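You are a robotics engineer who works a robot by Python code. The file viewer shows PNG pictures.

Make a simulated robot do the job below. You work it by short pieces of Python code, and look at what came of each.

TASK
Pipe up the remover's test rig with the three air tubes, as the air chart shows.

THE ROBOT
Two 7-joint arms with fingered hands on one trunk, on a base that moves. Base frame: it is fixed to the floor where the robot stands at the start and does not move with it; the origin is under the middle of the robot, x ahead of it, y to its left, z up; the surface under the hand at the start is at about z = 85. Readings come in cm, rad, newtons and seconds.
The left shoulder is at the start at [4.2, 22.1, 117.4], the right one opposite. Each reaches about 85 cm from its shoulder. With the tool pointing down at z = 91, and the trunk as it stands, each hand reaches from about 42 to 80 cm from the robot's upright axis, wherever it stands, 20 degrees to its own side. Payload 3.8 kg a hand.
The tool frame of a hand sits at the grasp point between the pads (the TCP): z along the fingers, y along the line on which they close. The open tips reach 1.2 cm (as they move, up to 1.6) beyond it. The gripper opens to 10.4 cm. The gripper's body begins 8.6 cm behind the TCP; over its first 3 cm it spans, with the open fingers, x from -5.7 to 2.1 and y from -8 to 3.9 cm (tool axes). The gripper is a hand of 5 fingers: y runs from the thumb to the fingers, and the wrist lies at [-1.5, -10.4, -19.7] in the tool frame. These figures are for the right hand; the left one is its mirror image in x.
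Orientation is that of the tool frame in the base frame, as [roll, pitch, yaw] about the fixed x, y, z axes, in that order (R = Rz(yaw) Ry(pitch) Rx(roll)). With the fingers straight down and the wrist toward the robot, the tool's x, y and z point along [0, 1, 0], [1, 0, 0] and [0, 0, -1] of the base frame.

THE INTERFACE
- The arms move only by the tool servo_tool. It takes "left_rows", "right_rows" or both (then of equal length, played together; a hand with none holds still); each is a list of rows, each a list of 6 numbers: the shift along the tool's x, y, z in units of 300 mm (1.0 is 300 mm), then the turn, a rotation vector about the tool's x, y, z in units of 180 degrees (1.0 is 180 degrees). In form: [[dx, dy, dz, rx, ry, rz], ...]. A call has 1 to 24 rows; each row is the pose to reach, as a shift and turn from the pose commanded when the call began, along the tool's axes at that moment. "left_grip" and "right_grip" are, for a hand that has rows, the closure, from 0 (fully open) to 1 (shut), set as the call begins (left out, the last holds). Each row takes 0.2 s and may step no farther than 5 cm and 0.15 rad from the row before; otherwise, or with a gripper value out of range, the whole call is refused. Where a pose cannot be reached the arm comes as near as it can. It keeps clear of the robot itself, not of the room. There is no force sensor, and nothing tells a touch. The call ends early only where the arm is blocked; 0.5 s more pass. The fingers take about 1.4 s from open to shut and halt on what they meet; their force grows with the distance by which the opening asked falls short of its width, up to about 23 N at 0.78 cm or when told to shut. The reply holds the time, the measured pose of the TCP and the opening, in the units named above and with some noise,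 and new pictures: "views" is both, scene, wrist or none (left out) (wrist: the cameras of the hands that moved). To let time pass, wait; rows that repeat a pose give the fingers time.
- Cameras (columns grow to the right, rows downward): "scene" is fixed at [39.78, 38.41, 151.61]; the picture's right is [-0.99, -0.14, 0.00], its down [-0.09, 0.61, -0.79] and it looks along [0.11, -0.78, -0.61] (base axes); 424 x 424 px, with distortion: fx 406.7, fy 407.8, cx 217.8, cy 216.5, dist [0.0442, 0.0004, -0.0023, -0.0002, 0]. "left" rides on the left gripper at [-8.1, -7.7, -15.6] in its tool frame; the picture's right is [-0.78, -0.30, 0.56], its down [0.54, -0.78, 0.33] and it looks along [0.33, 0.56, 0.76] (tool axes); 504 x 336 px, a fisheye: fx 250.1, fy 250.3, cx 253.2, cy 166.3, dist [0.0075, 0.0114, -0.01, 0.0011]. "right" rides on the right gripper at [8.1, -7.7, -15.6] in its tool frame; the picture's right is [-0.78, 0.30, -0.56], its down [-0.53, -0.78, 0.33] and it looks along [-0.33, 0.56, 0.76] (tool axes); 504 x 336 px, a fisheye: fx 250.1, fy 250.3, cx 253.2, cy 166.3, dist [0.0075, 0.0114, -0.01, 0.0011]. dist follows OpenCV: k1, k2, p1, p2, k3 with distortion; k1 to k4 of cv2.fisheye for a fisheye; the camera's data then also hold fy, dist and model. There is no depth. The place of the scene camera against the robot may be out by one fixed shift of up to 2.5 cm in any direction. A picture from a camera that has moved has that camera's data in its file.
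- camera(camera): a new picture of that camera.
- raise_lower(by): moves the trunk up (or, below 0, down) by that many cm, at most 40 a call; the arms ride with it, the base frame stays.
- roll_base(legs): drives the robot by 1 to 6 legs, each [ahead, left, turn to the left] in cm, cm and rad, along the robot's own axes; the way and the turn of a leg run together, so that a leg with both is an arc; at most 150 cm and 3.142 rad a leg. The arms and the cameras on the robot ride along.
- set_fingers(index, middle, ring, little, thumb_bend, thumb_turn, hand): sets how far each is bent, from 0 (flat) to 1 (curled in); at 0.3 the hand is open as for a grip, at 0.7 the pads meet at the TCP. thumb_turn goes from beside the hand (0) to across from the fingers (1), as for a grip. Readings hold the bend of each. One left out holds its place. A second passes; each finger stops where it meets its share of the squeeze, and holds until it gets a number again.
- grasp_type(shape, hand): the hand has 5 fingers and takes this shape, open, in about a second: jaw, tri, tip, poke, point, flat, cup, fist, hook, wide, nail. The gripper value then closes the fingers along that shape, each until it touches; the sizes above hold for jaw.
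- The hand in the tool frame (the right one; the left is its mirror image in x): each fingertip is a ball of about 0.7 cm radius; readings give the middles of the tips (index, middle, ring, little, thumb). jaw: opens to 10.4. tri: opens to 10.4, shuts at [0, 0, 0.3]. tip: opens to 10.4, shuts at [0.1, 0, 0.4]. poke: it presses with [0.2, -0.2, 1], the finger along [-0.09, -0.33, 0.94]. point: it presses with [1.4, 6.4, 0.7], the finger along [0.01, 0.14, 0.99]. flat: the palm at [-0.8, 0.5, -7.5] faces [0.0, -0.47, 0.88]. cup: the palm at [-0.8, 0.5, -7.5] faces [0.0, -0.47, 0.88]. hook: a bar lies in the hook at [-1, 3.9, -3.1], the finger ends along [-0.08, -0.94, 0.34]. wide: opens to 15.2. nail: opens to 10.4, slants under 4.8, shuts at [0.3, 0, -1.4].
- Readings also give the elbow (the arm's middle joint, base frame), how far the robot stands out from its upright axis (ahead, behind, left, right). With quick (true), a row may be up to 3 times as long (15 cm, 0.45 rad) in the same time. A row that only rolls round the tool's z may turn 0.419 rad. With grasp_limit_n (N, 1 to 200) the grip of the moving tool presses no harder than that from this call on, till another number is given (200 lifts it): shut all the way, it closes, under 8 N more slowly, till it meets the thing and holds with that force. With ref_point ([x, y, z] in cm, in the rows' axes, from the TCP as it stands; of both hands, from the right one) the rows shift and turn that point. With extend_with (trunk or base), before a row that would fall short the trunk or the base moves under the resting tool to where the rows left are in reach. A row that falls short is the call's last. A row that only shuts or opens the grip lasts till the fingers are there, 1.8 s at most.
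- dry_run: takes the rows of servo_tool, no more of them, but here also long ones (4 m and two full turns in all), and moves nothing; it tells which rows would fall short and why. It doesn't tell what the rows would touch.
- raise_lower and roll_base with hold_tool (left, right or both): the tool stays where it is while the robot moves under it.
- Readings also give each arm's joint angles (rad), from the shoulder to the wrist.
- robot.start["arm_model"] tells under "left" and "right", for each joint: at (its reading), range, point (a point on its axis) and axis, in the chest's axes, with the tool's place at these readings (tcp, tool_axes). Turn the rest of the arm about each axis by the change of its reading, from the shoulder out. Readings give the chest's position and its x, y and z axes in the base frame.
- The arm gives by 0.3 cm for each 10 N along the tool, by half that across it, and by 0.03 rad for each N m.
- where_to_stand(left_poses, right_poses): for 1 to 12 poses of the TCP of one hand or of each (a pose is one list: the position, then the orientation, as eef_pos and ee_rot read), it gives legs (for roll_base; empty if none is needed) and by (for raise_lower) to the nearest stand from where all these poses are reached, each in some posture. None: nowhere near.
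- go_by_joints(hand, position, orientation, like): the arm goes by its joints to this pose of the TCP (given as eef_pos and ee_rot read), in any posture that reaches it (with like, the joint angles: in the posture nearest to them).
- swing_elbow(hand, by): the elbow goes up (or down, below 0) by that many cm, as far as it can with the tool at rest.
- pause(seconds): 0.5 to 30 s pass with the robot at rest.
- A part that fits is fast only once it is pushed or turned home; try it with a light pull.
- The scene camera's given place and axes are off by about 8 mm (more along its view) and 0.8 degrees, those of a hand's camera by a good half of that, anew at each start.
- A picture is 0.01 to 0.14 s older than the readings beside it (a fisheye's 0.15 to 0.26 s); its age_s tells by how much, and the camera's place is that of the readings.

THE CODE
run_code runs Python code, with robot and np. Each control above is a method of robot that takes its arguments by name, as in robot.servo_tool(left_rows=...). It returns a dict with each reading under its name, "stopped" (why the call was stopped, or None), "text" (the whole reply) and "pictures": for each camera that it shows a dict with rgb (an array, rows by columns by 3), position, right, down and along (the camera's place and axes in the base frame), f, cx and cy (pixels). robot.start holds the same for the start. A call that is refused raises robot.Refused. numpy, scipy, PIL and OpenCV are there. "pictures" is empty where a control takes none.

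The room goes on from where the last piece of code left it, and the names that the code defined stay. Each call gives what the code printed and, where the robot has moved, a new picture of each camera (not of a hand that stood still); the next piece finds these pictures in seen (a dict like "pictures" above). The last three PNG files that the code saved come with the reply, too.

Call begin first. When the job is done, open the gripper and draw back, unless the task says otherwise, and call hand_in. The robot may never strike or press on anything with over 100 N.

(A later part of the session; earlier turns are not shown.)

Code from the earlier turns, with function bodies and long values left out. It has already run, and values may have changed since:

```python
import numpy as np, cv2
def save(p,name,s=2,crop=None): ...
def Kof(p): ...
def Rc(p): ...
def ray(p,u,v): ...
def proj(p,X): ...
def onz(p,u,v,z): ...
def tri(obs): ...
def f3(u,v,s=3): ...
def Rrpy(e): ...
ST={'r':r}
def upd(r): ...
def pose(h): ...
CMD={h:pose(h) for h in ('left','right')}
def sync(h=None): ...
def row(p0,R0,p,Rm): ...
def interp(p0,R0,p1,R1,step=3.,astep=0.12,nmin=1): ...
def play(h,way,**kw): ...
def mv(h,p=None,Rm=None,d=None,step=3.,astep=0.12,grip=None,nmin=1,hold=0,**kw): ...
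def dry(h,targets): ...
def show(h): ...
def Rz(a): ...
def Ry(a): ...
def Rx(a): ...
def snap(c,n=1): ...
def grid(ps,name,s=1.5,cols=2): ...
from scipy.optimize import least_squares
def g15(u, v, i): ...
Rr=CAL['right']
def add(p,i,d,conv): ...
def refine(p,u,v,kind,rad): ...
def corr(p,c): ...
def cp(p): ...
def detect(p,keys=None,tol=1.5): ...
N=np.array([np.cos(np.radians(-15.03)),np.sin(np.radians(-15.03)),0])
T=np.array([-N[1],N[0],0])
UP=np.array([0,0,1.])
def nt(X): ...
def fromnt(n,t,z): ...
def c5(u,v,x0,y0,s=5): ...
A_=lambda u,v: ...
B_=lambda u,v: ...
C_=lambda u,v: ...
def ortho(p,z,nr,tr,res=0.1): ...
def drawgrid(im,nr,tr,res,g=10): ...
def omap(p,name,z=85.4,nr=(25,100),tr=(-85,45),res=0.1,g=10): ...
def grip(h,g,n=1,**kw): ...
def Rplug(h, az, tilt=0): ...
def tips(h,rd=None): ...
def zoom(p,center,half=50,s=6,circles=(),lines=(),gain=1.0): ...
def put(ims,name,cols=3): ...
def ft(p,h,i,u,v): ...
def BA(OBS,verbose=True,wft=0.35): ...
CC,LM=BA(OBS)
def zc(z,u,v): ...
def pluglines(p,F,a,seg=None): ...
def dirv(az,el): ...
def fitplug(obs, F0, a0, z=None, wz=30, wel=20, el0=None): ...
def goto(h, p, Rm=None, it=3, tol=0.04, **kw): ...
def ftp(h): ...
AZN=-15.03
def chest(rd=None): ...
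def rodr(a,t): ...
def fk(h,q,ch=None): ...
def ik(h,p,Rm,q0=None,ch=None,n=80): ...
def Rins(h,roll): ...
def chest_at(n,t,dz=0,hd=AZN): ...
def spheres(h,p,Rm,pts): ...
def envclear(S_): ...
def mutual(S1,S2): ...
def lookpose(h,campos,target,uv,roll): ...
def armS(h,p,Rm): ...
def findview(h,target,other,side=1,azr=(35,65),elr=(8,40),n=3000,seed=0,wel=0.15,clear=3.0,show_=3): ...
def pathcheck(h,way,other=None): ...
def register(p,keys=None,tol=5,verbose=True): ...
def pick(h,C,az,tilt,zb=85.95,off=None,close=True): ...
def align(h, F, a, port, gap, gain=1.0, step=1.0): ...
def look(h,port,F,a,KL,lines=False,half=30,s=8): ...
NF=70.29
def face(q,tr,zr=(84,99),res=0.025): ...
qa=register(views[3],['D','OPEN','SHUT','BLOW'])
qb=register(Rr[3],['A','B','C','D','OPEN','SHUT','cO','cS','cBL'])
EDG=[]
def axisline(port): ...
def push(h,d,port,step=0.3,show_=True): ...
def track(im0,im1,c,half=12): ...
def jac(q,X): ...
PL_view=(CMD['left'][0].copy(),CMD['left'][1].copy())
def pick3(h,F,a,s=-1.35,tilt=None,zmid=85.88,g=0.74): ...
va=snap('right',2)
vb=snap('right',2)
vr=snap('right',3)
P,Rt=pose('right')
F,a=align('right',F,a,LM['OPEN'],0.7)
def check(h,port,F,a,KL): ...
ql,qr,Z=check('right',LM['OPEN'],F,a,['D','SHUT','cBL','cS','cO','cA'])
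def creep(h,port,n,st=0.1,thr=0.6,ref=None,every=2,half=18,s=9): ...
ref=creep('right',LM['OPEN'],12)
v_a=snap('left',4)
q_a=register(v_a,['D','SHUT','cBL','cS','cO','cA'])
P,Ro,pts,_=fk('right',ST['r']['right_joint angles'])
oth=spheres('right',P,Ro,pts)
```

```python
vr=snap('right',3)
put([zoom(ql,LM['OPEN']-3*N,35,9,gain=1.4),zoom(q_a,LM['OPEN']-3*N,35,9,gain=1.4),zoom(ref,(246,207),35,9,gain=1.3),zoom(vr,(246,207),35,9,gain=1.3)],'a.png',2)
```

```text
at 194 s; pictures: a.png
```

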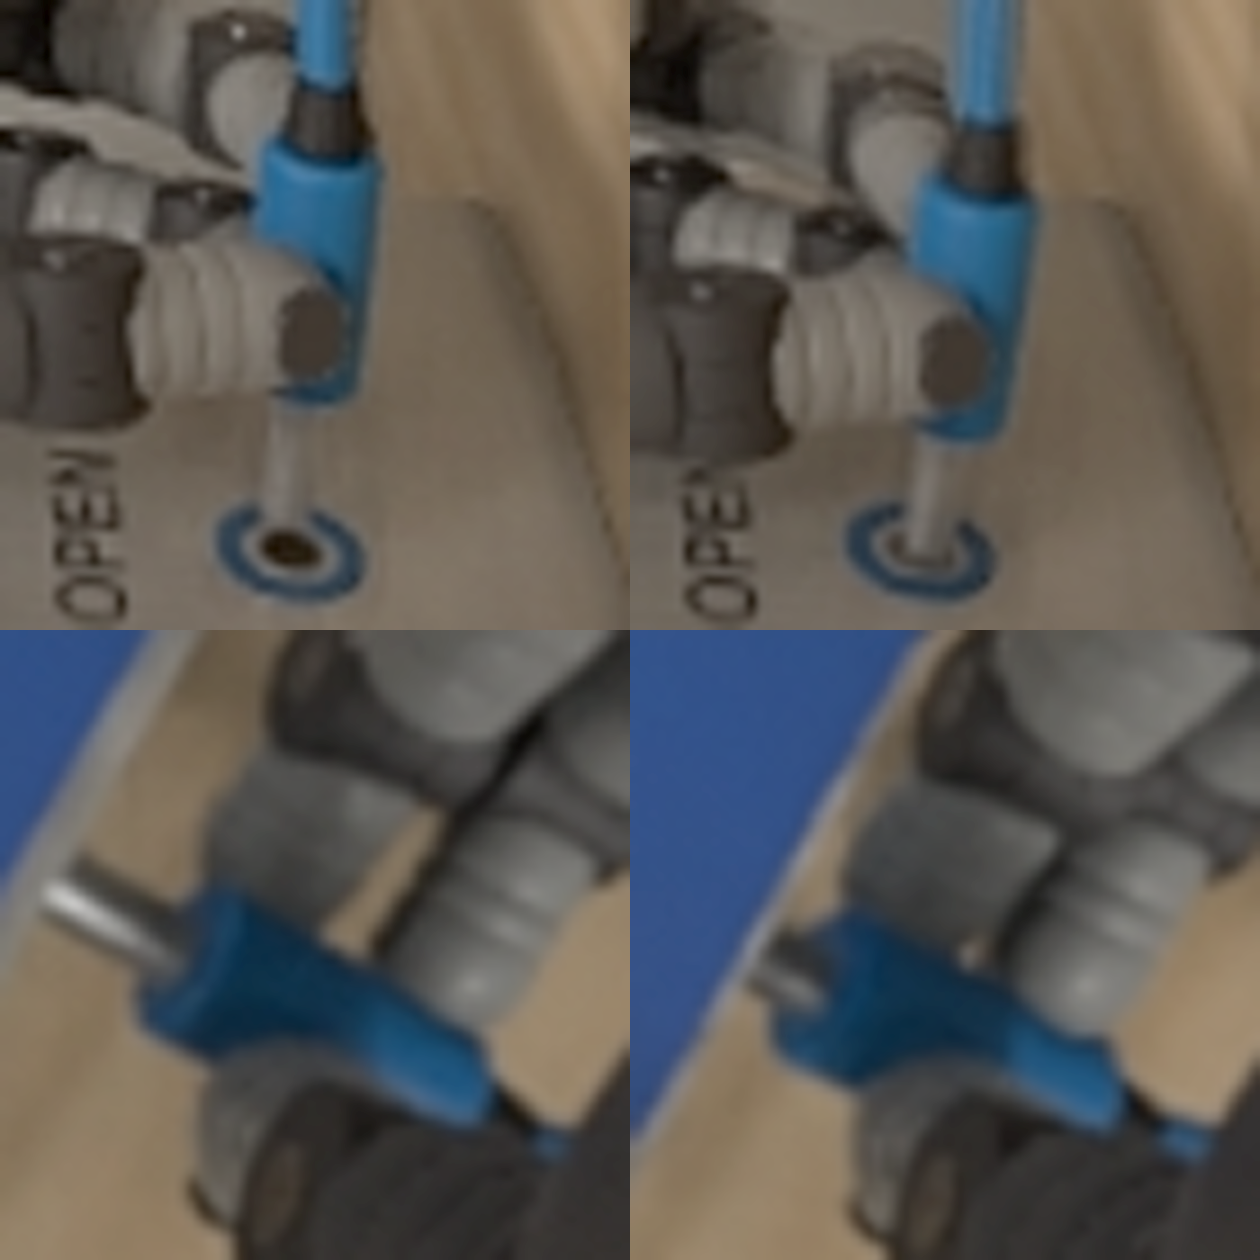

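```python
q5=register(Rr[5],['OPEN','SHUT','BLOW']);Xb=fromnt(73,-25.5,96)
Z=[zoom(q,Xb,hf,int(480/hf/2),gain=1.3) for q,hf in [(qa,30),(q5,40),(qb,30),(ql,40)]]+[zoom(ref,Xb,120,2),zoom(vr,Xb,120,2)]
put(Z,'a.png',3)
```

```text
reg right {'OPEN': (0.0, -0.0), 'SHUT': (-0.0, 0.0), 'BLOW': (-0.0, -0.0)} shift nt [-0.04 -0.03 -0.1 ] rot [-0.05 -0.02 -0.01]
at 194 s; pictures: a.png
```

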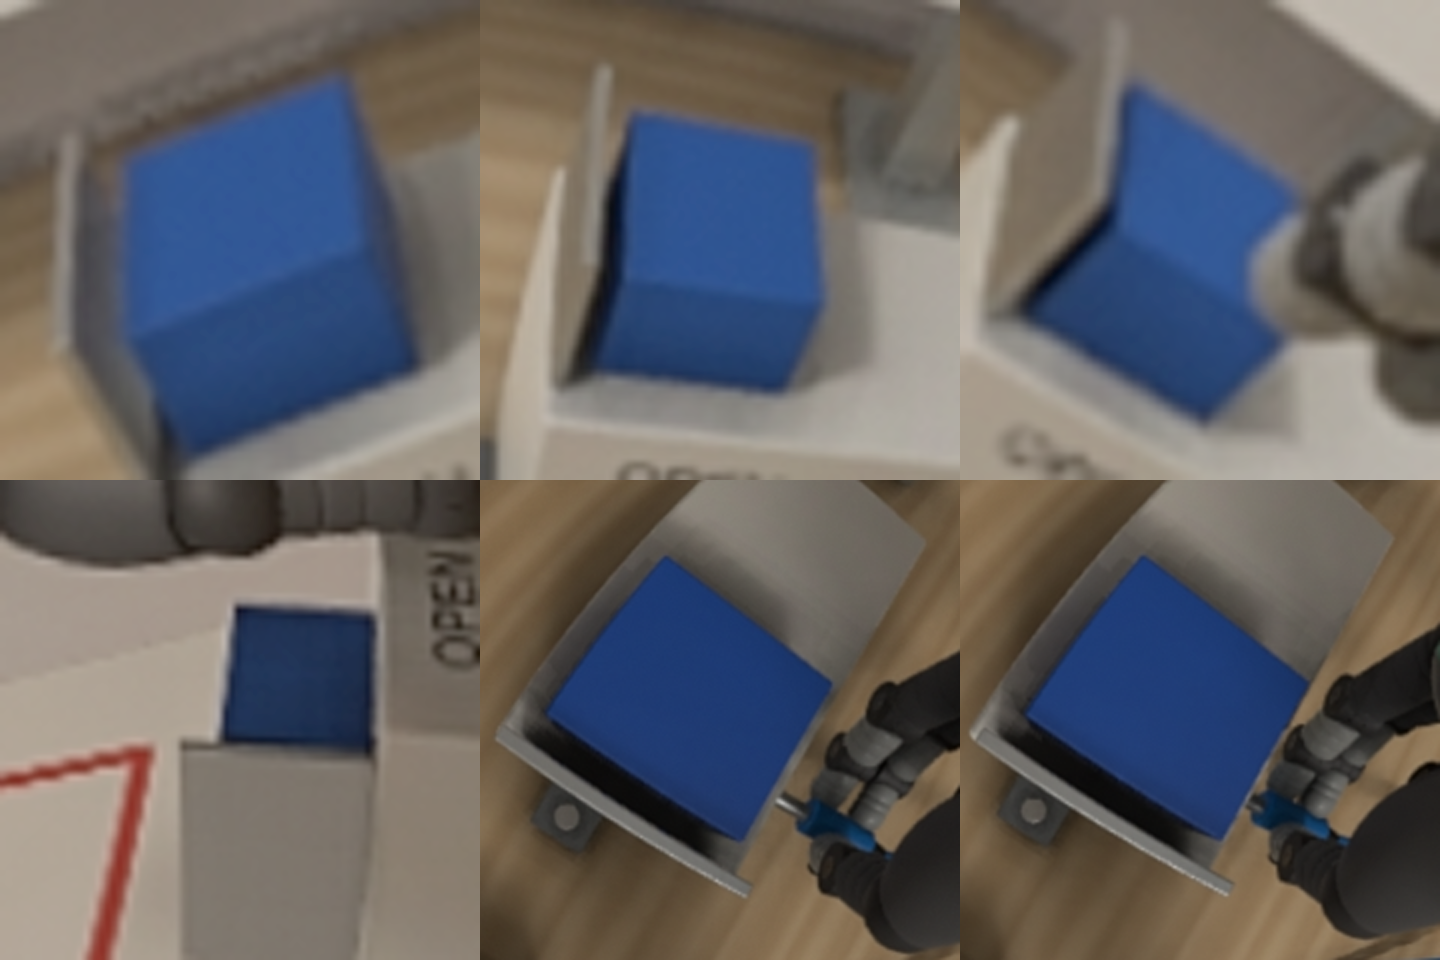

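```python
def Zc(i,u,v,w=480,cols=3): return zc(Z[i],u-w*(i%cols),v-w*(i//cols))
cn={'FL':[(qa,*Zc(0,130,340)),(q5,*Zc(1,612,277)),(qb,*Zc(2,1115,233))],'FR':[(qa,*Zc(0,368,243)),(q5,*Zc(1,823,300)),(ql,*Zc(3,236,605))],'BR':[(qa,*Zc(0,345,75)),(q5,*Zc(1,815,146))],'BL':[(qa,*Zc(0,128,157)),(q5,*Zc(1,632,112)),(qb,*Zc(2,1132,80))]}
BB={}
for k,o in cn.items():
    X,e=tri(o);BB[k]=X;print(k,nt(X),e)
q=cp(ref)
for k,uv in dict(FL=(741,842),FR=(832,686),BR=(666,556),BL=(548,712)).items(): print(k,nt(onz(q,*Zc(4,*uv),96.3)),nt(onz(q,*Zc(4,*uv),96.5)))
print(nt(onz(q,*Zc(4,924,540),93.5)),nt(q['position']))
```

```text
FL [ 71.65 -23.53  96.03] [array([-0.3,  0.3]), array([1.4, 0.3]), array([-0.6, -0.6])]
FR [ 71.65 -27.49  96.2 ] [array([-0.3, -0.5]), array([0.1, 0.3]), array([ 0.3, -0.1])]
BR [ 75.93 -27.5   96.32] [array([0., 0.]), array([ 0., -0.])]
BL [ 76.16 -23.57  96.16] [array([0. , 0.3]), array([ 0.1, -0.3]), array([0.1, 0. ])]
FL [ 71.42 -23.61  96.3 ] [ 71.48 -23.6   96.5 ]
FR [ 71.39 -27.51  96.3 ] [ 71.46 -27.41  96.5 ]
BR [ 75.94 -27.57  96.3 ] [ 75.9  -27.48  96.5 ]
BL [ 75.91 -23.66  96.3 ] [ 75.88 -23.64  96.5 ]
[ 70.36 -35.46  93.5 ] [ 74.45 -23.05 105.91]
at 194 s; pictures: none, as the robot has not moved
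```

```python
BB={'FL':fromnt(71.4,-23.53,96.3),'FR':fromnt(71.4,-27.48,96.3),'BR':fromnt(75.9,-27.48,96.3),'BL':fromnt(75.9,-23.53,96.3)}
def edgereg(p,segs,rng=4,verbose=True,q0=None):
    q=q0 or cp(p);im=cv2.GaussianBlur(p['rgb'].astype(np.float32),(0,0),0.7);H,W=im.shape[:2]
    for it in range(2):
        Xs=[];U=[];Nn=[]
        for A,B in segs:
            for s in np.linspace(0.12,0.88,9):
                X=A+(B-A)*s;u=proj(q,X);d=proj(q,X+(B-A)*0.01)-u;d/=np.linalg.norm(d);nn=np.array([-d[1],d[0]])
                if not(8<u[0]<W-8 and 8<u[1]<H-8): continue
                ss=np.arange(-rng-1,rng+1.01,0.25);pr=0
                for o in (-1,0,1):
                    pts=(u+o*d+ss[:,None]*nn).astype(np.float32);pr=pr+cv2.remap(im,pts[None,:,0],pts[None,:,1],cv2.INTER_LINEAR)[0]/3
                g=np.linalg.norm(pr[4:]-pr[:-4],axis=1);sm=ss[2:-2];j=g.argmax()
                if g[j]<8 or j<2 or j>len(g)-3: continue
                w=np.clip(g-0.6*g[j],0,None)*(abs(sm-sm[j])<1.6)
                Xs.append(X);U.append(u+nn*(w@sm/w.sum()));Nn.append(nn)
        Xs,U,Nn=map(np.array,(Xs,U,Nn));qb_=q0 or cp(p)
        def res(x): return np.r_[((proj(corr(qb_,x),Xs)-U)*Nn).sum(1),x[:3]/0.2*0.7,x[3:]/0.003*0.7]
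        s=least_squares(res,np.zeros(6),loss='cauchy',f_scale=0.5,x_scale='jac');q=corr(qb_,s.x);rng=2
    q['done']=1
    if verbose: print('edgereg n',len(Xs),'med',np.median(abs(s.fun[:-6])).round(2),'shift',nt(q['position']-qb_['position']),np.degrees(s.x[3:]))
    return q
SEGC=[(BB['FL'],BB['FR']),(BB['FR'],BB['BR']),(BB['BR'],BB['BL']),(fromnt(NF,-30,93.5),fromnt(NF,-35.37,93.5)),(fromnt(NF,-35.37,93.5),fromnt(NF+6,-35.37,93.5))]
def seglines(segs): return [np.linspace(A,B,8) for A,B in segs]
q1=edgereg(ref,SEGC);q2=edgereg(vr,SEGC)
put([zoom(q1,LM['OPEN']-2.5*N,32,9,lines=seglines(SEGC)+axisline(LM['OPEN']),gain=1.3),zoom(q2,LM['OPEN']-2.5*N,32,9,lines=seglines(SEGC)+axisline(LM['OPEN']),gain=1.3),zoom(q_a,LM['OPEN']-2*N,32,9,lines=axisline(LM['OPEN']),gain=1.4)],'a.png')
```

```text
edgereg n 45 med 0.14 shift [-0.12  0.07 -0.13] [ 0.39 -0.28 -0.06]
edgereg n 40 med 0.17 shift [-0.12  0.07 -0.13] [ 0.31 -0.07 -0.05]
at 194 s; pictures: a.png
```

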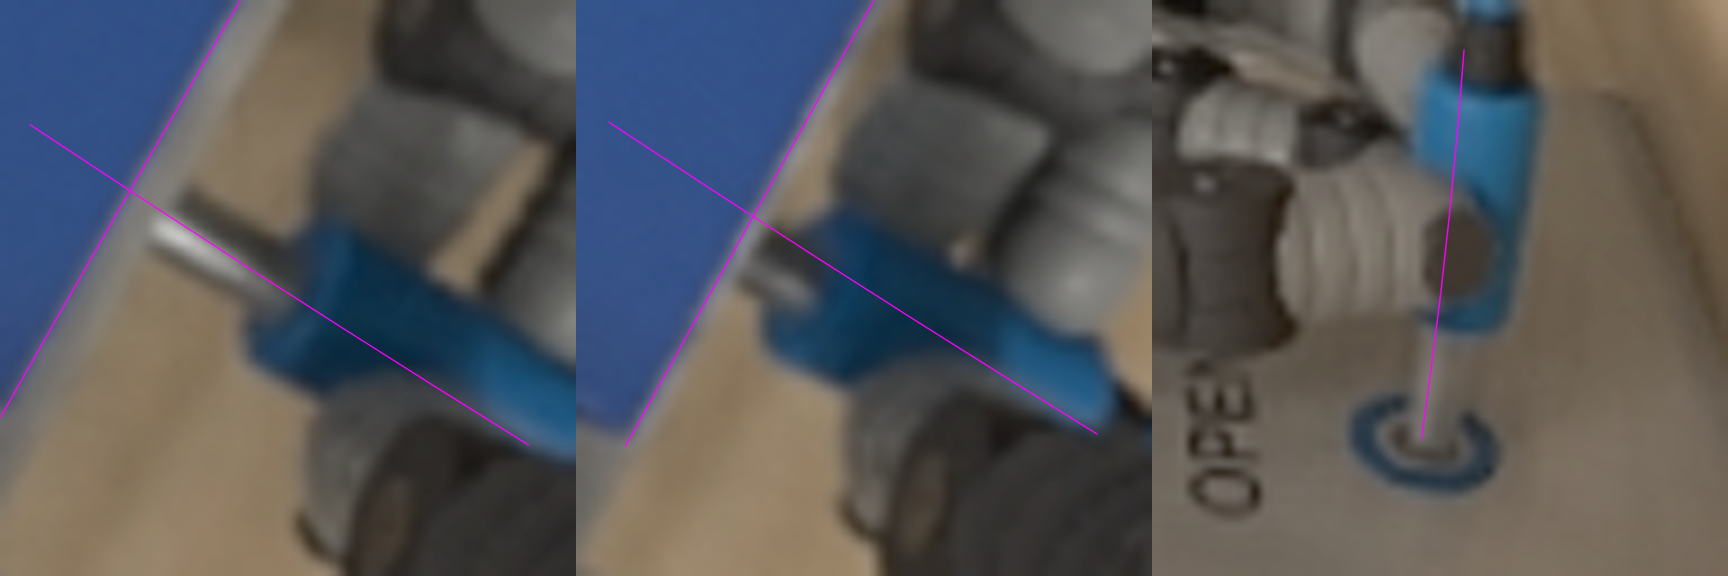

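```python
mv('right',d=-0.1*N-0.2*T+0.12*UP,hold=2);ftp('right')
vr=snap('right',3);vl=snap('left',3);q2=edgereg(vr,SEGC);q_a=register(vl,['D','SHUT','cBL','cS','cO','cA'])
put([zoom(q2,LM['OPEN']-2.5*N,32,9,lines=axisline(LM['OPEN']),gain=1.3),zoom(q_a,LM['OPEN']-2*N,32,9,lines=axisline(LM['OPEN']),gain=1.4)],'b.png')
ref=creep('right',LM['OPEN'],14,st=0.05,thr=0.4,every=3)
```

```text
w 1.05 tips [ 0.68  1.12  0.36 -0.7   1.21  0.3  -0.06 -0.98  0.11] bend [0.67, 0.67, 1.0, 1.0, 0.66, 1.0]
edgereg n 40 med 0.15 shift [-0.12  0.15 -0.02] [ 0.26 -0.07 -0.03]
reg left {'D': (0.0, -0.0), 'cBL': (0.0, -0.0), 'cS': (0.1, -0.0), 'cO': (-0.2, 0.1), 'cA': (-0.0, -0.0)} shift nt [-0.07 -0.1   0.15] rot [-0.01 -0.04  0.09]
0.05 shift [-0.09 -0.14] err [ 0.16 -0.03  0.12] w 1.05 [ 0.68  1.12  0.36 -0.7   1.21  0.3  -0.06 -0.98  0.11]
0.10 shift [ 0.46 -0.4 ] err [ 0.13 -0.04  0.07] w 1.05 [ 0.68  1.12  0.36 -0.85  1.25  0.34 -0.01 -1.05  0.1 ]
at 197 s; pictures: scene, b.png, a.png
```

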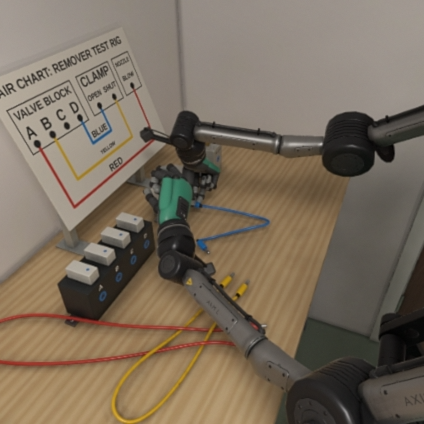

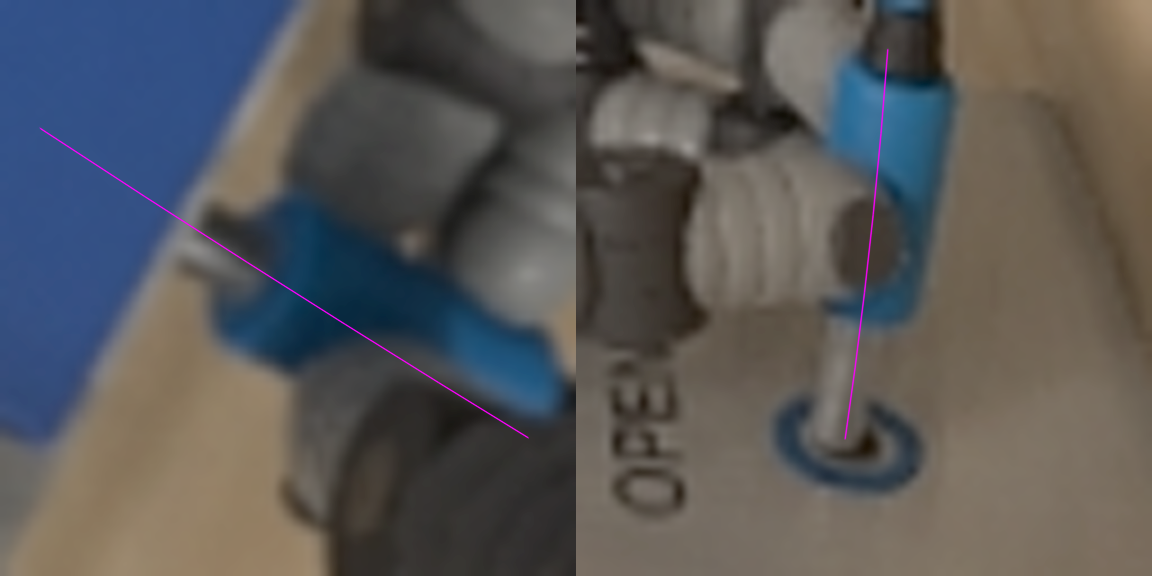

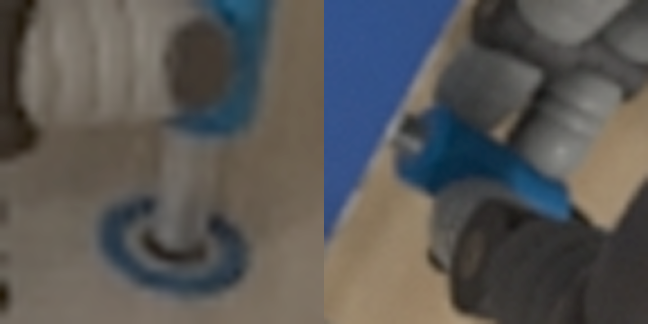

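```python
mv('right',d=0.04*UP)
ref=creep('right',LM['OPEN'],3,st=0.2,thr=4,every=1)
```

```text
0.20 shift [-0.52  0.01] err [0.19 0.   0.14] w 1.05 [ 0.75  1.18  0.43 -0.77  1.05  0.27 -0.05 -1.02  0.13]
0.40 shift [28.34 10.57] err [0.07 0.07 0.27] w 0.44 [ 0.88  0.76  0.3  -0.87  0.38  0.06  0.21  0.04 -0.07]
at 200 s; pictures: scene, right, a.png
```

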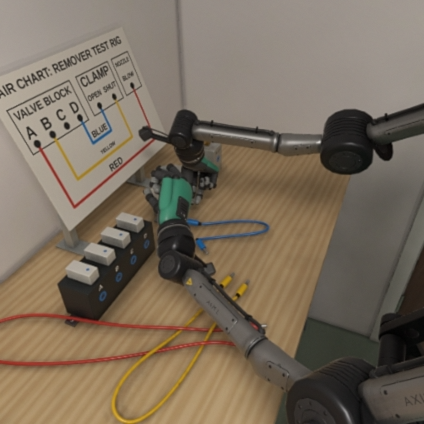

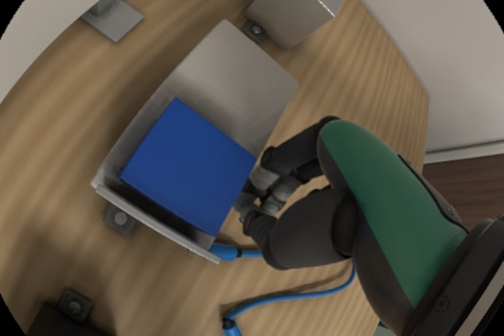

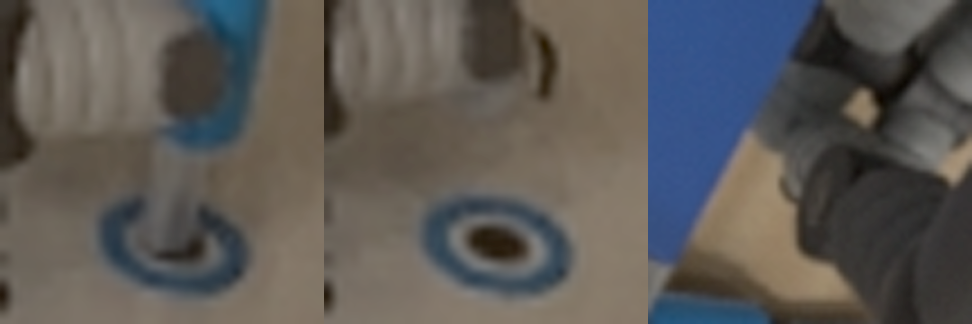

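```python
mv('right',d=-5*N+1.5*UP,step=1.5,grip=0.72,hold=1)
vr2=snap('right',2)
put([zoom(p,(244,207),30,8,circles=[(X,0.7) for X in tips('right',p['rd'])[[0,1,4]]],gain=1.4) for p in (va,vb,vr2)],'a.png')
for p in (va,vb,vr2): print(p['rd']['right_grip_width'],np.array(p['rd']['right_fingertips'])[[0,1,4]].ravel())
```

```text
1.27 [ 0.87  1.21  0.31 -0.81  1.32  0.32  0.14 -0.98  0.12]
1.27 [ 0.87  1.21  0.31 -0.81  1.32  0.32  0.14 -0.98  0.12]
2.74 [ 0.88  2.15  0.42 -0.91  2.21  0.38 -0.01 -2.18  0.29]
at 202 s; pictures: scene, right, a.png
```

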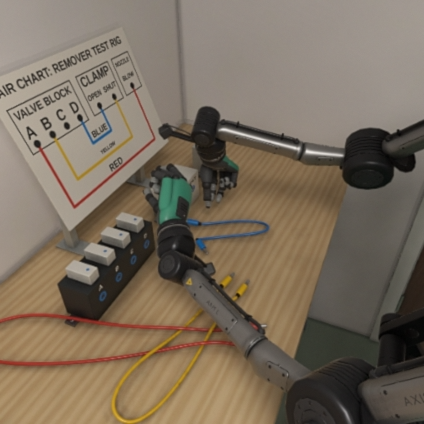

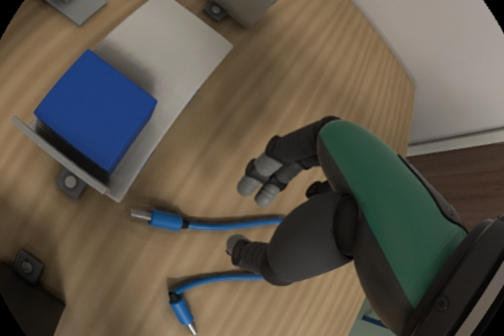

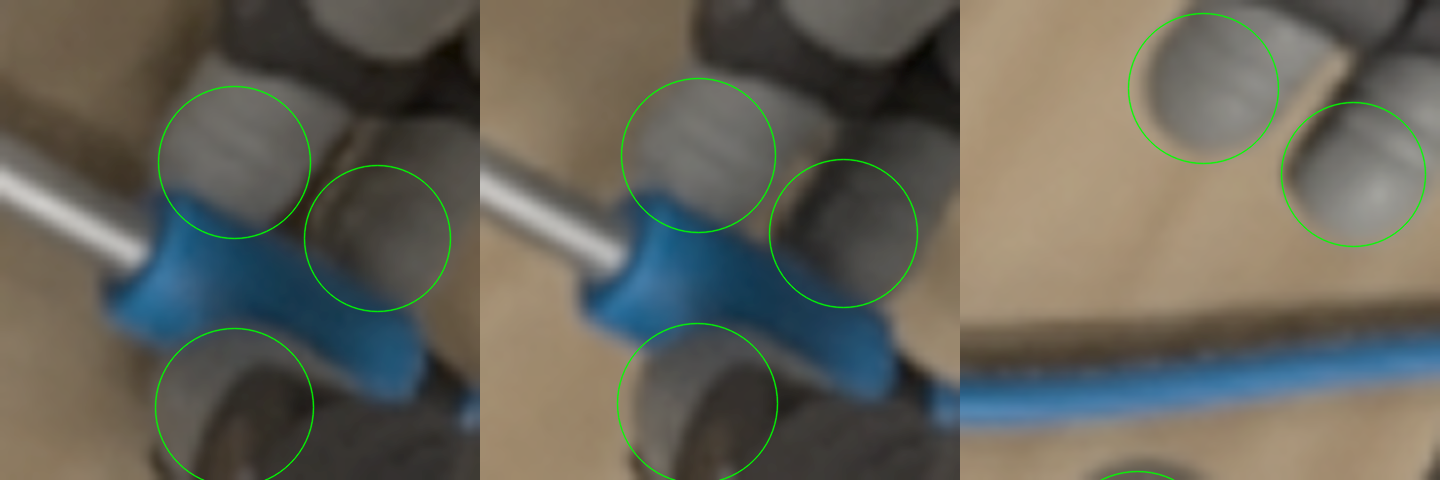

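```python
upd(robot.grasp_type(shape='nail',hand='right'));grip('right',0.74);ftp('right')
mv('right',Rm=Rplug('right',AZN+5,12),hold=2)
mv('left',d=5*T-0.5*N,step=2,hold=2)
vl=snap('left',3);vr=snap('right',3);ql=register(vl,['C','D','OPEN','SHUT','cBL','cS','cO','cA']);qr=edgereg(vr,SEGC)
Xp=onz(cp(vr2),166,220,86);print(nt(Xp))
Z=[zoom(ql,Xp,35,9,gain=1.3),zoom(qr,Xp,35,9,gain=1.3)];put(Z,'a.png')
```

```text
w 2.68 tips [ 0.25  1.94 -1.44 -0.87 -0.3  -4.78  0.19 -2.14 -1.53] bend [0.71, 0.93, 0.95, 0.96, 0.5, 1.0]
reg left {'C': (-0.3, 0.0), 'D': (0.2, -0.1), 'OPEN': (0.1, 0.0), 'SHUT': (0.1, -0.0), 'cBL': (-0.2, 0.1), 'cS': (0.1, -0.0), 'cO': (-0.2, 0.1), 'cA': (0.1, 0.0)} shift nt [-0.22 -0.11  0.19] rot [-0.19 -0.02  0.03]
edgereg n 44 med 0.07 shift [-0.02  0.11 -0.14] [ 0.15 -0.04 -0.02]
[ 66.06 -23.09  86.  ]
at 207 s; pictures: scene, right, left, a.png
```

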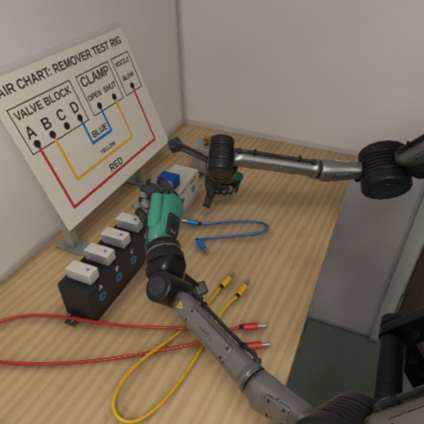

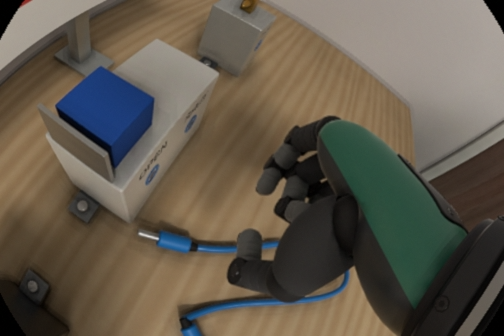

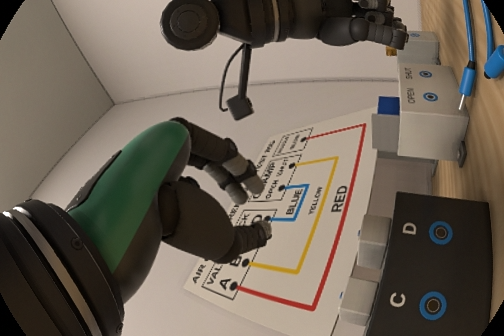

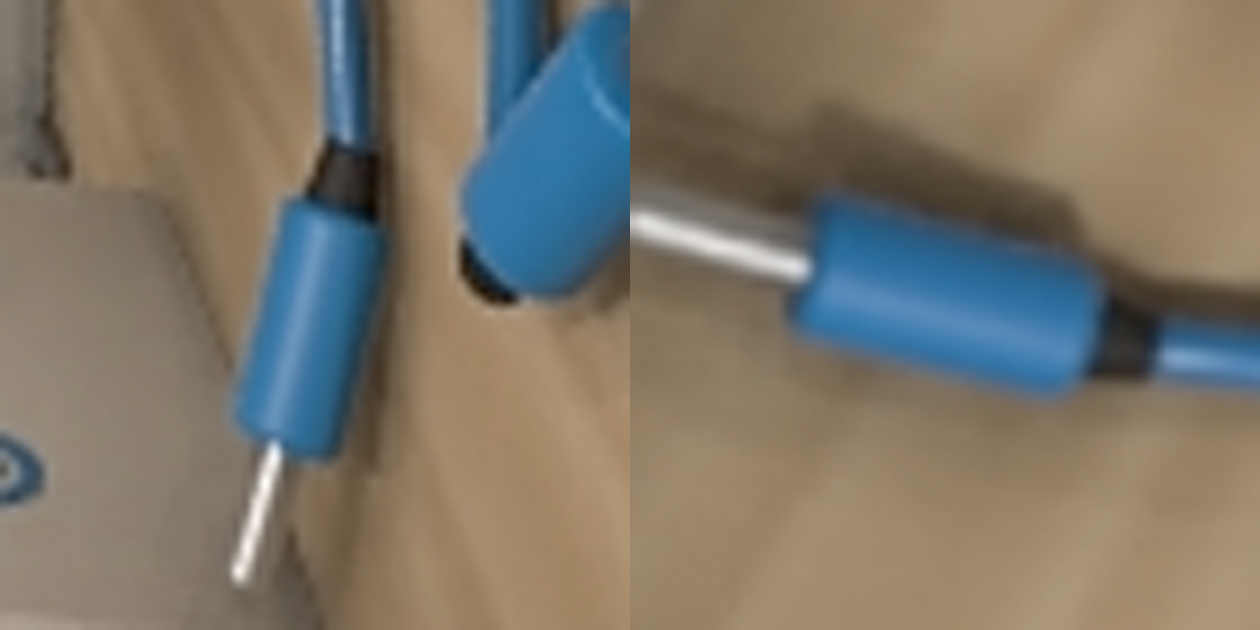

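```python
F,a=fitplug([(ql,1.55,*zc(Z[0],244,570)),(ql,0,*zc(Z[0],286,433)),(ql,-2.75,*zc(Z[0],338,218)),(ql,-3.5,*zc(Z[0],352,145)),(qr,0,*zc(Z[1],810-630,258)),(qr,-2.75,*zc(Z[1],1083-630,328)),(qr,-3.5,*zc(Z[1],1152-630,347))],Xp,N)
def nailpose(h,F,a,s,tilt,zb):
    az=np.degrees(np.arctan2(a[1],a[0]));Rg=Rplug(h,az,tilt);sx=1 if h=='right' else -1
    C=F+s*a;C[2]=zb;return C-Rg@np.array([0.25*sx,-0.1,-1.47]),Rg
G,Rg=nailpose('right',F,a,-1.45,16,86.0);G+=-0.1*T
pathcheck('right',[(G+3*UP,Rg),(G,Rg)])
mv('right',G+3*UP,Rg,step=1.5,astep=0.08,hold=1)
for dz in [1.0,0.5,0.2]:
    mv('right',G+dz*UP,step=0.6,hold=1);print(nt(tips('right')[[0,4]]).ravel(),nt(pose('right')[0]-CMD['right'][0]));ftp('right')
vr=snap('right',2);vl=snap('left',2)
put([zoom(vl,F-a,35,10,gain=1.4),zoom(vr,(250,215),50,7,gain=1.3)],'a.png')
```

```text
F [ 59.28 -39.49  86.33] nt [ 67.49 -22.77  86.33] az,el [ 3.71 11.78] res [ 0.45 -1.15 -0.35  0.24 -0.04 -1.19 -0.13 -0.11 -0.53  0.16 -0.78  0.08 -0.58 -0.17]
path: ikerr 0.00 margin 0.37 env -3.1 mutual 2.9
[ 66.94 -25.53  87.1   65.6  -21.54  87.27] [ 0.17 -0.09  0.27]
w 2.69 tips [ 0.12  2.1  -1.34 -0.97 -0.42 -4.75  0.17 -2.11 -1.48] bend [0.71, 0.93, 0.95, 0.96, 0.5, 1.0]
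[ 66.98 -25.43  86.58  65.65 -21.43  86.75] [0.21 0.01 0.25]
w 2.69 tips [ 0.12  2.1  -1.34 -0.97 -0.42 -4.75  0.17 -2.11 -1.48] bend [0.71, 0.93, 0.95, 0.96, 0.5, 1.0]
[ 66.89 -25.51  86.26  65.56 -21.52  86.43] [ 0.12 -0.07  0.23]
w 2.69 tips [ 0.12  2.1  -1.34 -0.97 -0.42 -4.75  0.17 -2.11 -1.48] bend [0.71, 0.93, 0.95, 0.96, 0.5, 1.0]
at 211 s; pictures: scene, right, a.png
```

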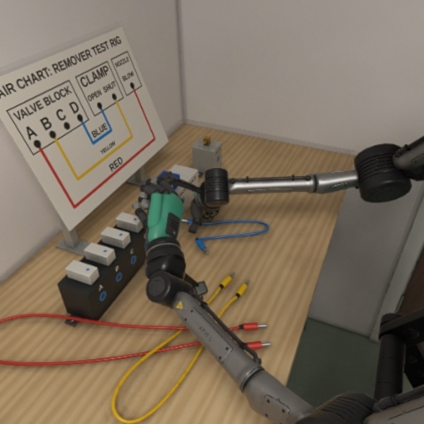

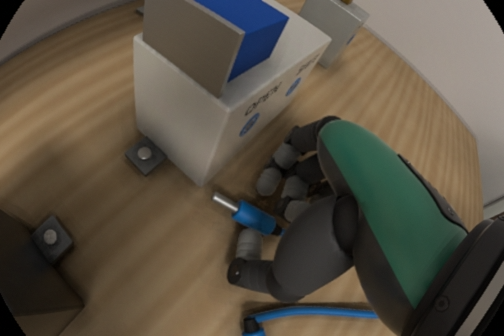

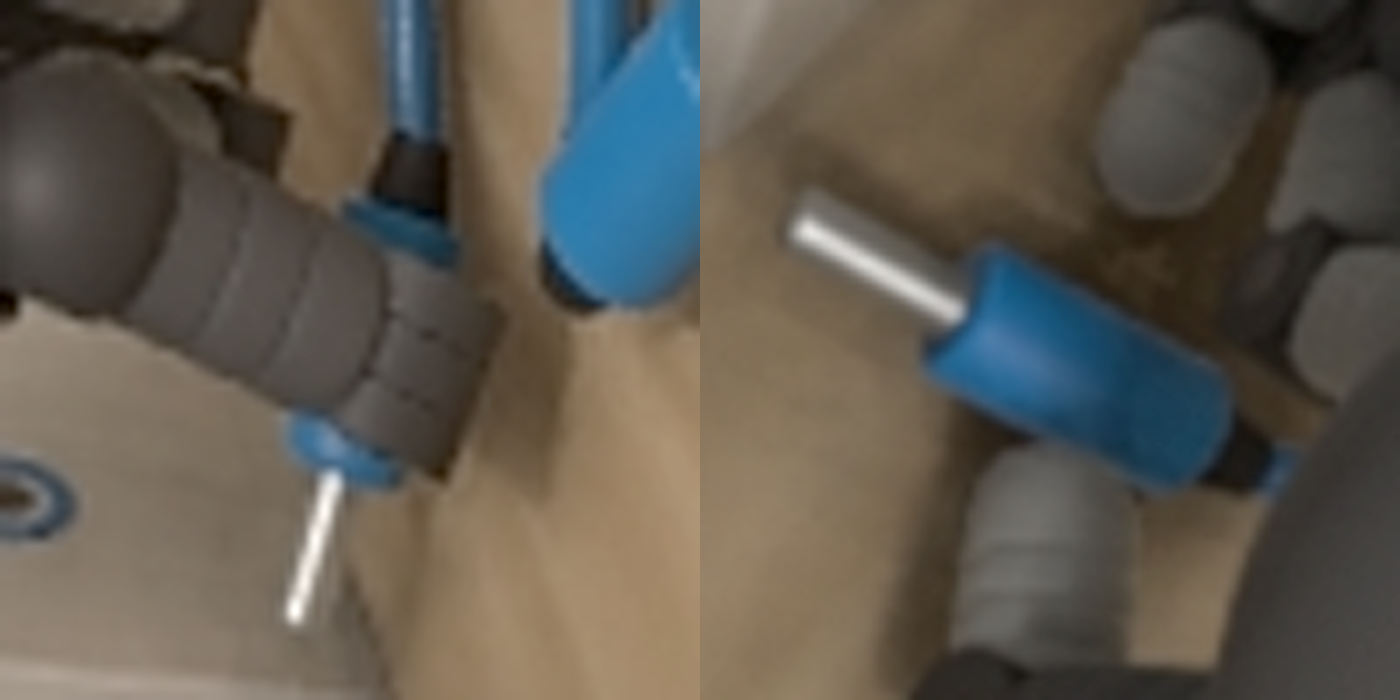

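```python
mv('right',d=0.2*T-0.08*N)
for i in range(3):
    mv('right',d=-0.18*UP,hold=1);print(nt(tips('right')[[0,4]]).ravel(),nt(pose('right')[0]-CMD['right'][0]));ftp('right')
v0=snap('right',2)
grip('right',1.0,4,grasp_limit_n=8);ftp('right')
va=snap('right',2)
mv('right',d=3*UP-2*N,step=0.8,hold=2);ftp('right')
vb=snap('right',2);vl=snap('left',2)
put([zoom(p,(250,215),45,6,gain=1.4) for p in (v0,va,vb)]+[zoom(vl,tips('right')[[0,4]].mean(0),45,6,gain=1.4)],'a.png',2)
```

```text
[ 66.85 -25.15  86.16  65.51 -21.16  86.33] [0.16 0.09 0.31]
w 2.69 tips [ 0.12  2.1  -1.34 -0.97 -0.42 -4.75  0.17 -2.11 -1.48] bend [0.71, 0.93, 0.95, 0.96, 0.5, 1.0]
[ 66.89 -25.24  85.87  65.56 -21.25  86.04] [ 0.2 -0.   0.2]
w 2.69 tips [ 0.12  2.1  -1.34 -0.97 -0.42 -4.75  0.17 -2.11 -1.48] bend [0.71, 0.93, 0.95, 0.96, 0.5, 1.0]
[ 66.85 -25.22  85.66  65.52 -21.22  85.83] [0.16 0.03 0.17]
w 2.69 tips [ 0.12  2.1  -1.34 -0.97 -0.42 -4.75  0.17 -2.11 -1.48] bend [0.71, 0.93, 0.95, 0.96, 0.5, 1.0]
w 0.8 tips [ 0.4   0.93 -1.27 -0.93 -0.44 -5.53  0.24 -1.46 -1.52] bend [0.74, 0.98, 1.0, 1.0, 0.5, 1.0]
w 0.79 tips [ 0.4   0.93 -1.27 -0.9  -0.29 -5.92  0.3  -1.41 -1.44] bend [0.74, 1.0, 1.0, 1.0, 0.5, 1.0]
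at 217 s; pictures: scene, right, a.png
```

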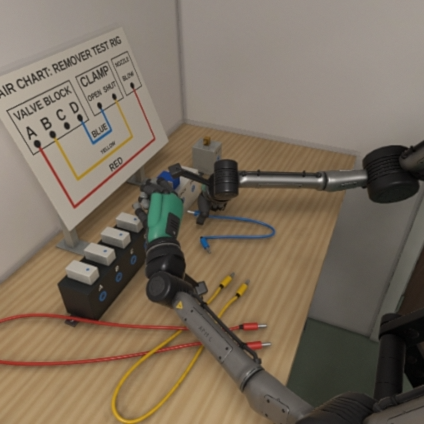

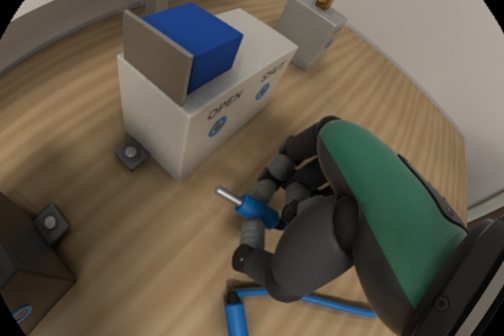

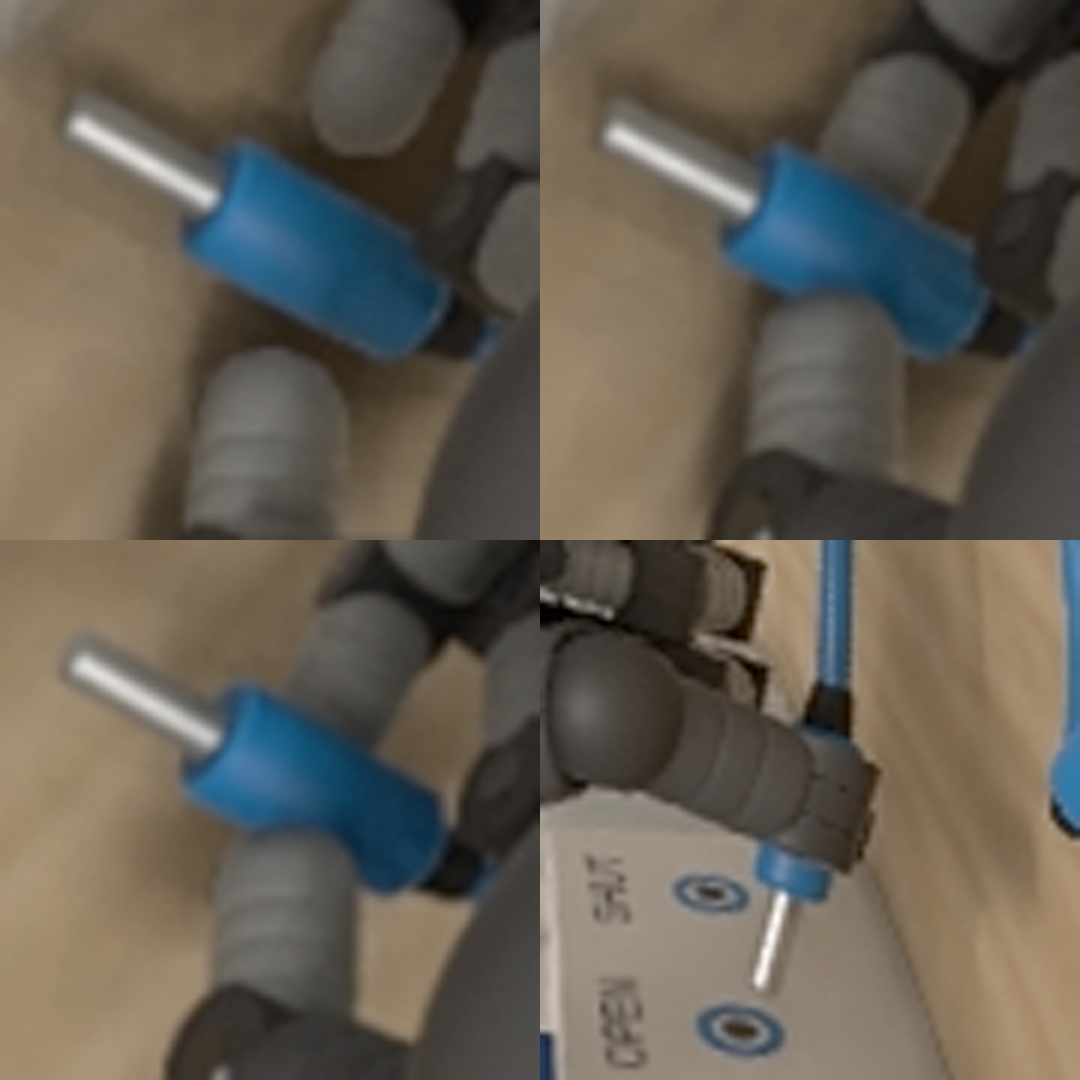

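```python
grip('right',1.0,4,grasp_limit_n=15);ftp('right');v1_=snap('right',2)
grip('right',1.0,4,grasp_limit_n=200);ftp('right');v2_=snap('right',2)
Rr0=rodr(N,np.radians(15))@Rplug('right',AZN,5)
Tn=np.array([0.3,-0.2,-1.6])
mv('right',LM['OPEN']-6.5*N-Rr0@Tn,Rr0,step=1.5,astep=0.08,hold=2);ftp('right')
mv('left',PL_view[0]+1.5*T,PL_view[1],step=2,hold=2);ftp('right')
vl=snap('left',3);vr=snap('right',3);ql=register(vl,['D','OPEN','cBL','cS','cO','cA']);qr=edgereg(vr,SEGC)
Z=[zoom(ql,LM['OPEN']-5.5*N,35,9,gain=1.4),zoom(qr,(247,207),35,9,gain=1.3),zoom(vb,(247,207),35,9),zoom(v2_,(247,207),35,9)];put(Z,'a.png',2)
```

```text
w 0.62 tips [ 0.43  0.89 -1.29 -0.9  -0.29 -5.92  0.11 -1.29 -1.49] bend [0.75, 1.0, 1.0, 1.0, 0.5, 1.0]
w 0.62 tips [ 0.31  0.97 -1.25 -0.9  -0.29 -5.92  0.22 -1.28 -1.64] bend [0.75, 1.0, 1.0, 1.0, 0.5, 1.0]
w 0.62 tips [ 0.31  0.97 -1.25 -0.9  -0.29 -5.92  0.22 -1.28 -1.64] bend [0.75, 1.0, 1.0, 1.0, 0.5, 1.0]
w 0.62 tips [ 0.31  0.97 -1.25 -0.9  -0.29 -5.92  0.22 -1.28 -1.64] bend [0.75, 1.0, 1.0, 1.0, 0.5, 1.0]
reg left {'D': (0.0, 0.0), 'OPEN': (-0.1, -0.0), 'cBL': (-0.1, 0.1), 'cS': (0.1, -0.0), 'cO': (-0.0, 0.1), 'cA': (-0.0, -0.1)} shift nt [ 0.   -0.1   0.21] rot [-0.1  -0.09  0.07]
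edgereg n 38 med 0.12 shift [-0.04 -0.   -0.16] [ 0.9  -0.68  0.01]
at 225 s; pictures: scene, right, left, a.png
```

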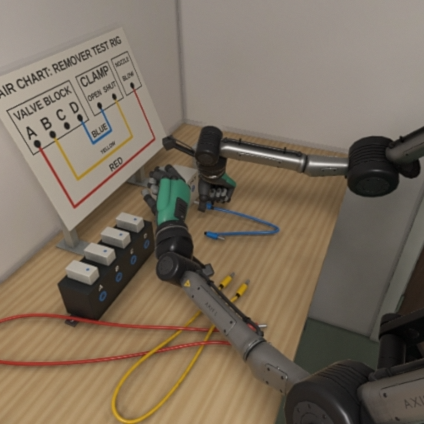

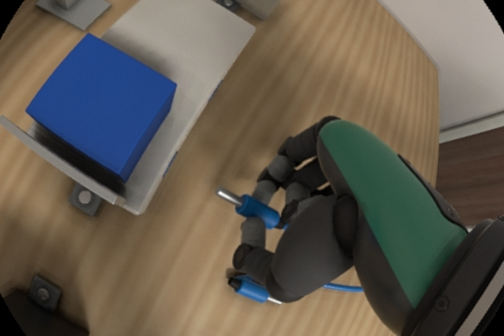

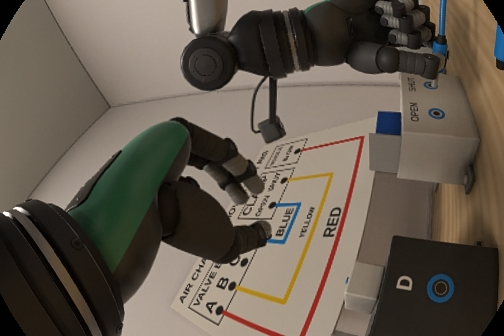

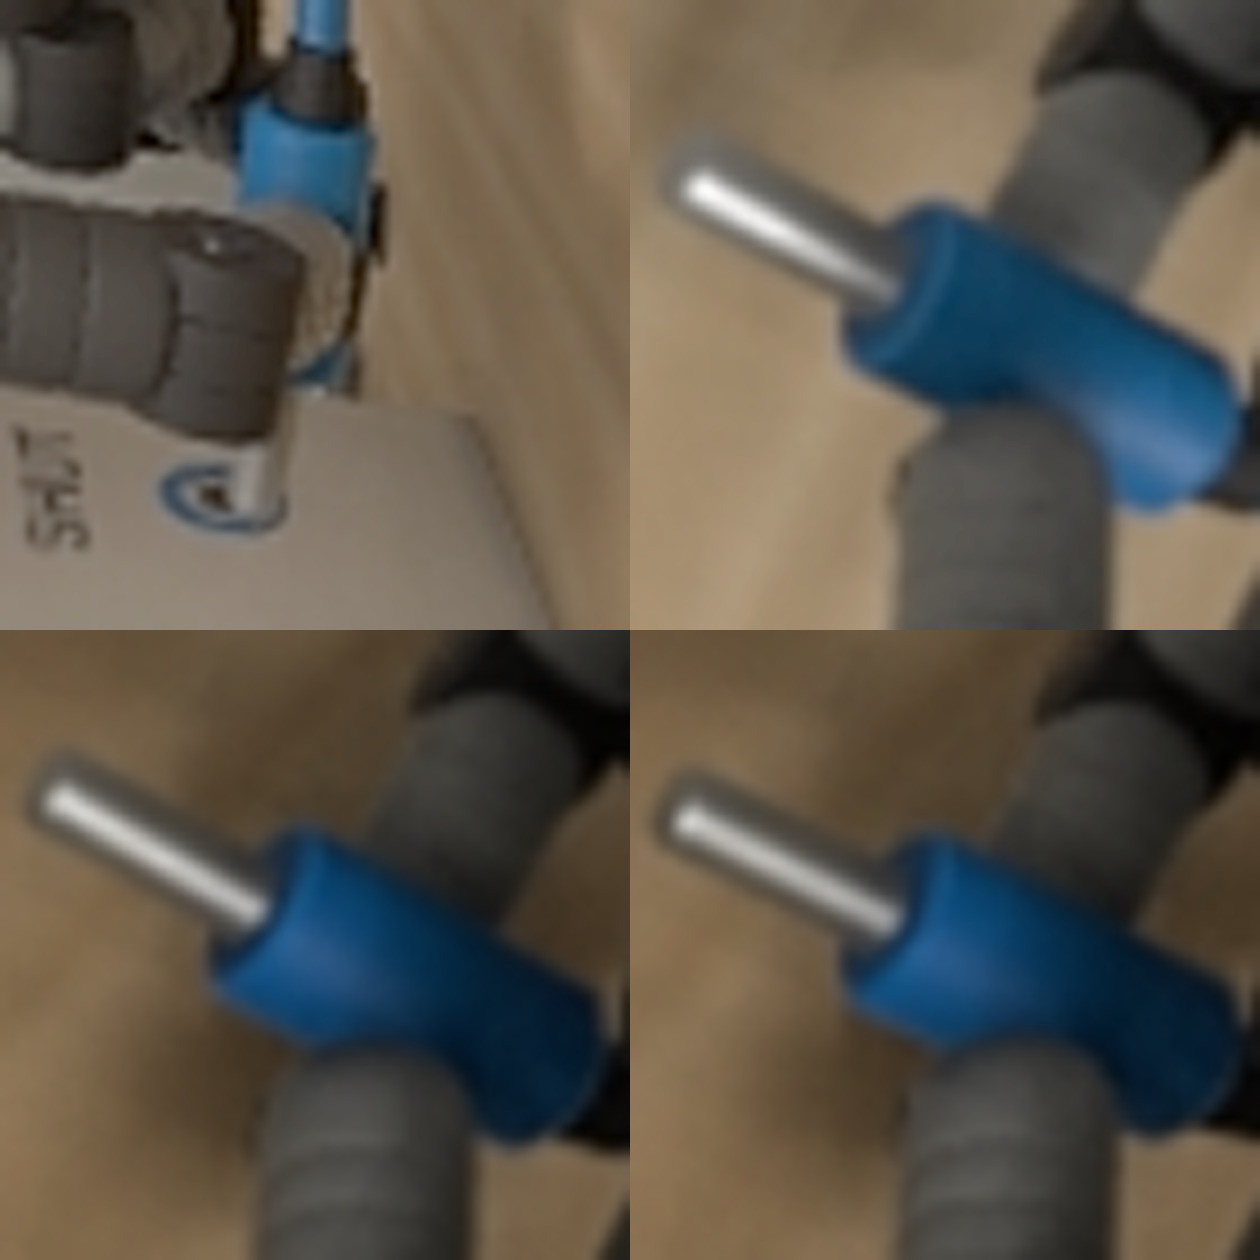

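```python
Rr0=rodr(N,np.radians(28))@Rplug('right',AZN,5)
mv('right',LM['OPEN']-6.0*N-Rr0@Tn,Rr0,step=1.5,astep=0.08,hold=2);ftp('right')
vl=snap('left',3);vr=snap('right',3);ql=register(vl,['D','OPEN','cBL','cS','cO','cA']);qr=cp(vr);qr['done']=1
Z=[zoom(ql,LM['OPEN']-5.2*N,35,9,gain=1.4),zoom(qr,(247,207),35,9,gain=1.3)];put(Z,'a.png',2)
```

```text
w 0.59 tips [ 0.37  0.91 -1.35 -0.9  -0.29 -5.92  0.31 -1.31 -1.6 ] bend [0.75, 1.0, 1.0, 1.0, 0.5, 1.0]
reg left {'D': (0.0, 0.0), 'OPEN': (-0.1, -0.0), 'cBL': (-0.1, 0.1), 'cS': (0.1, -0.0), 'cO': (-0.0, 0.1), 'cA': (-0.0, -0.1)} shift nt [-0.01 -0.12  0.19] rot [-0.1  -0.11  0.08]
at 226 s; pictures: scene, right, a.png
```

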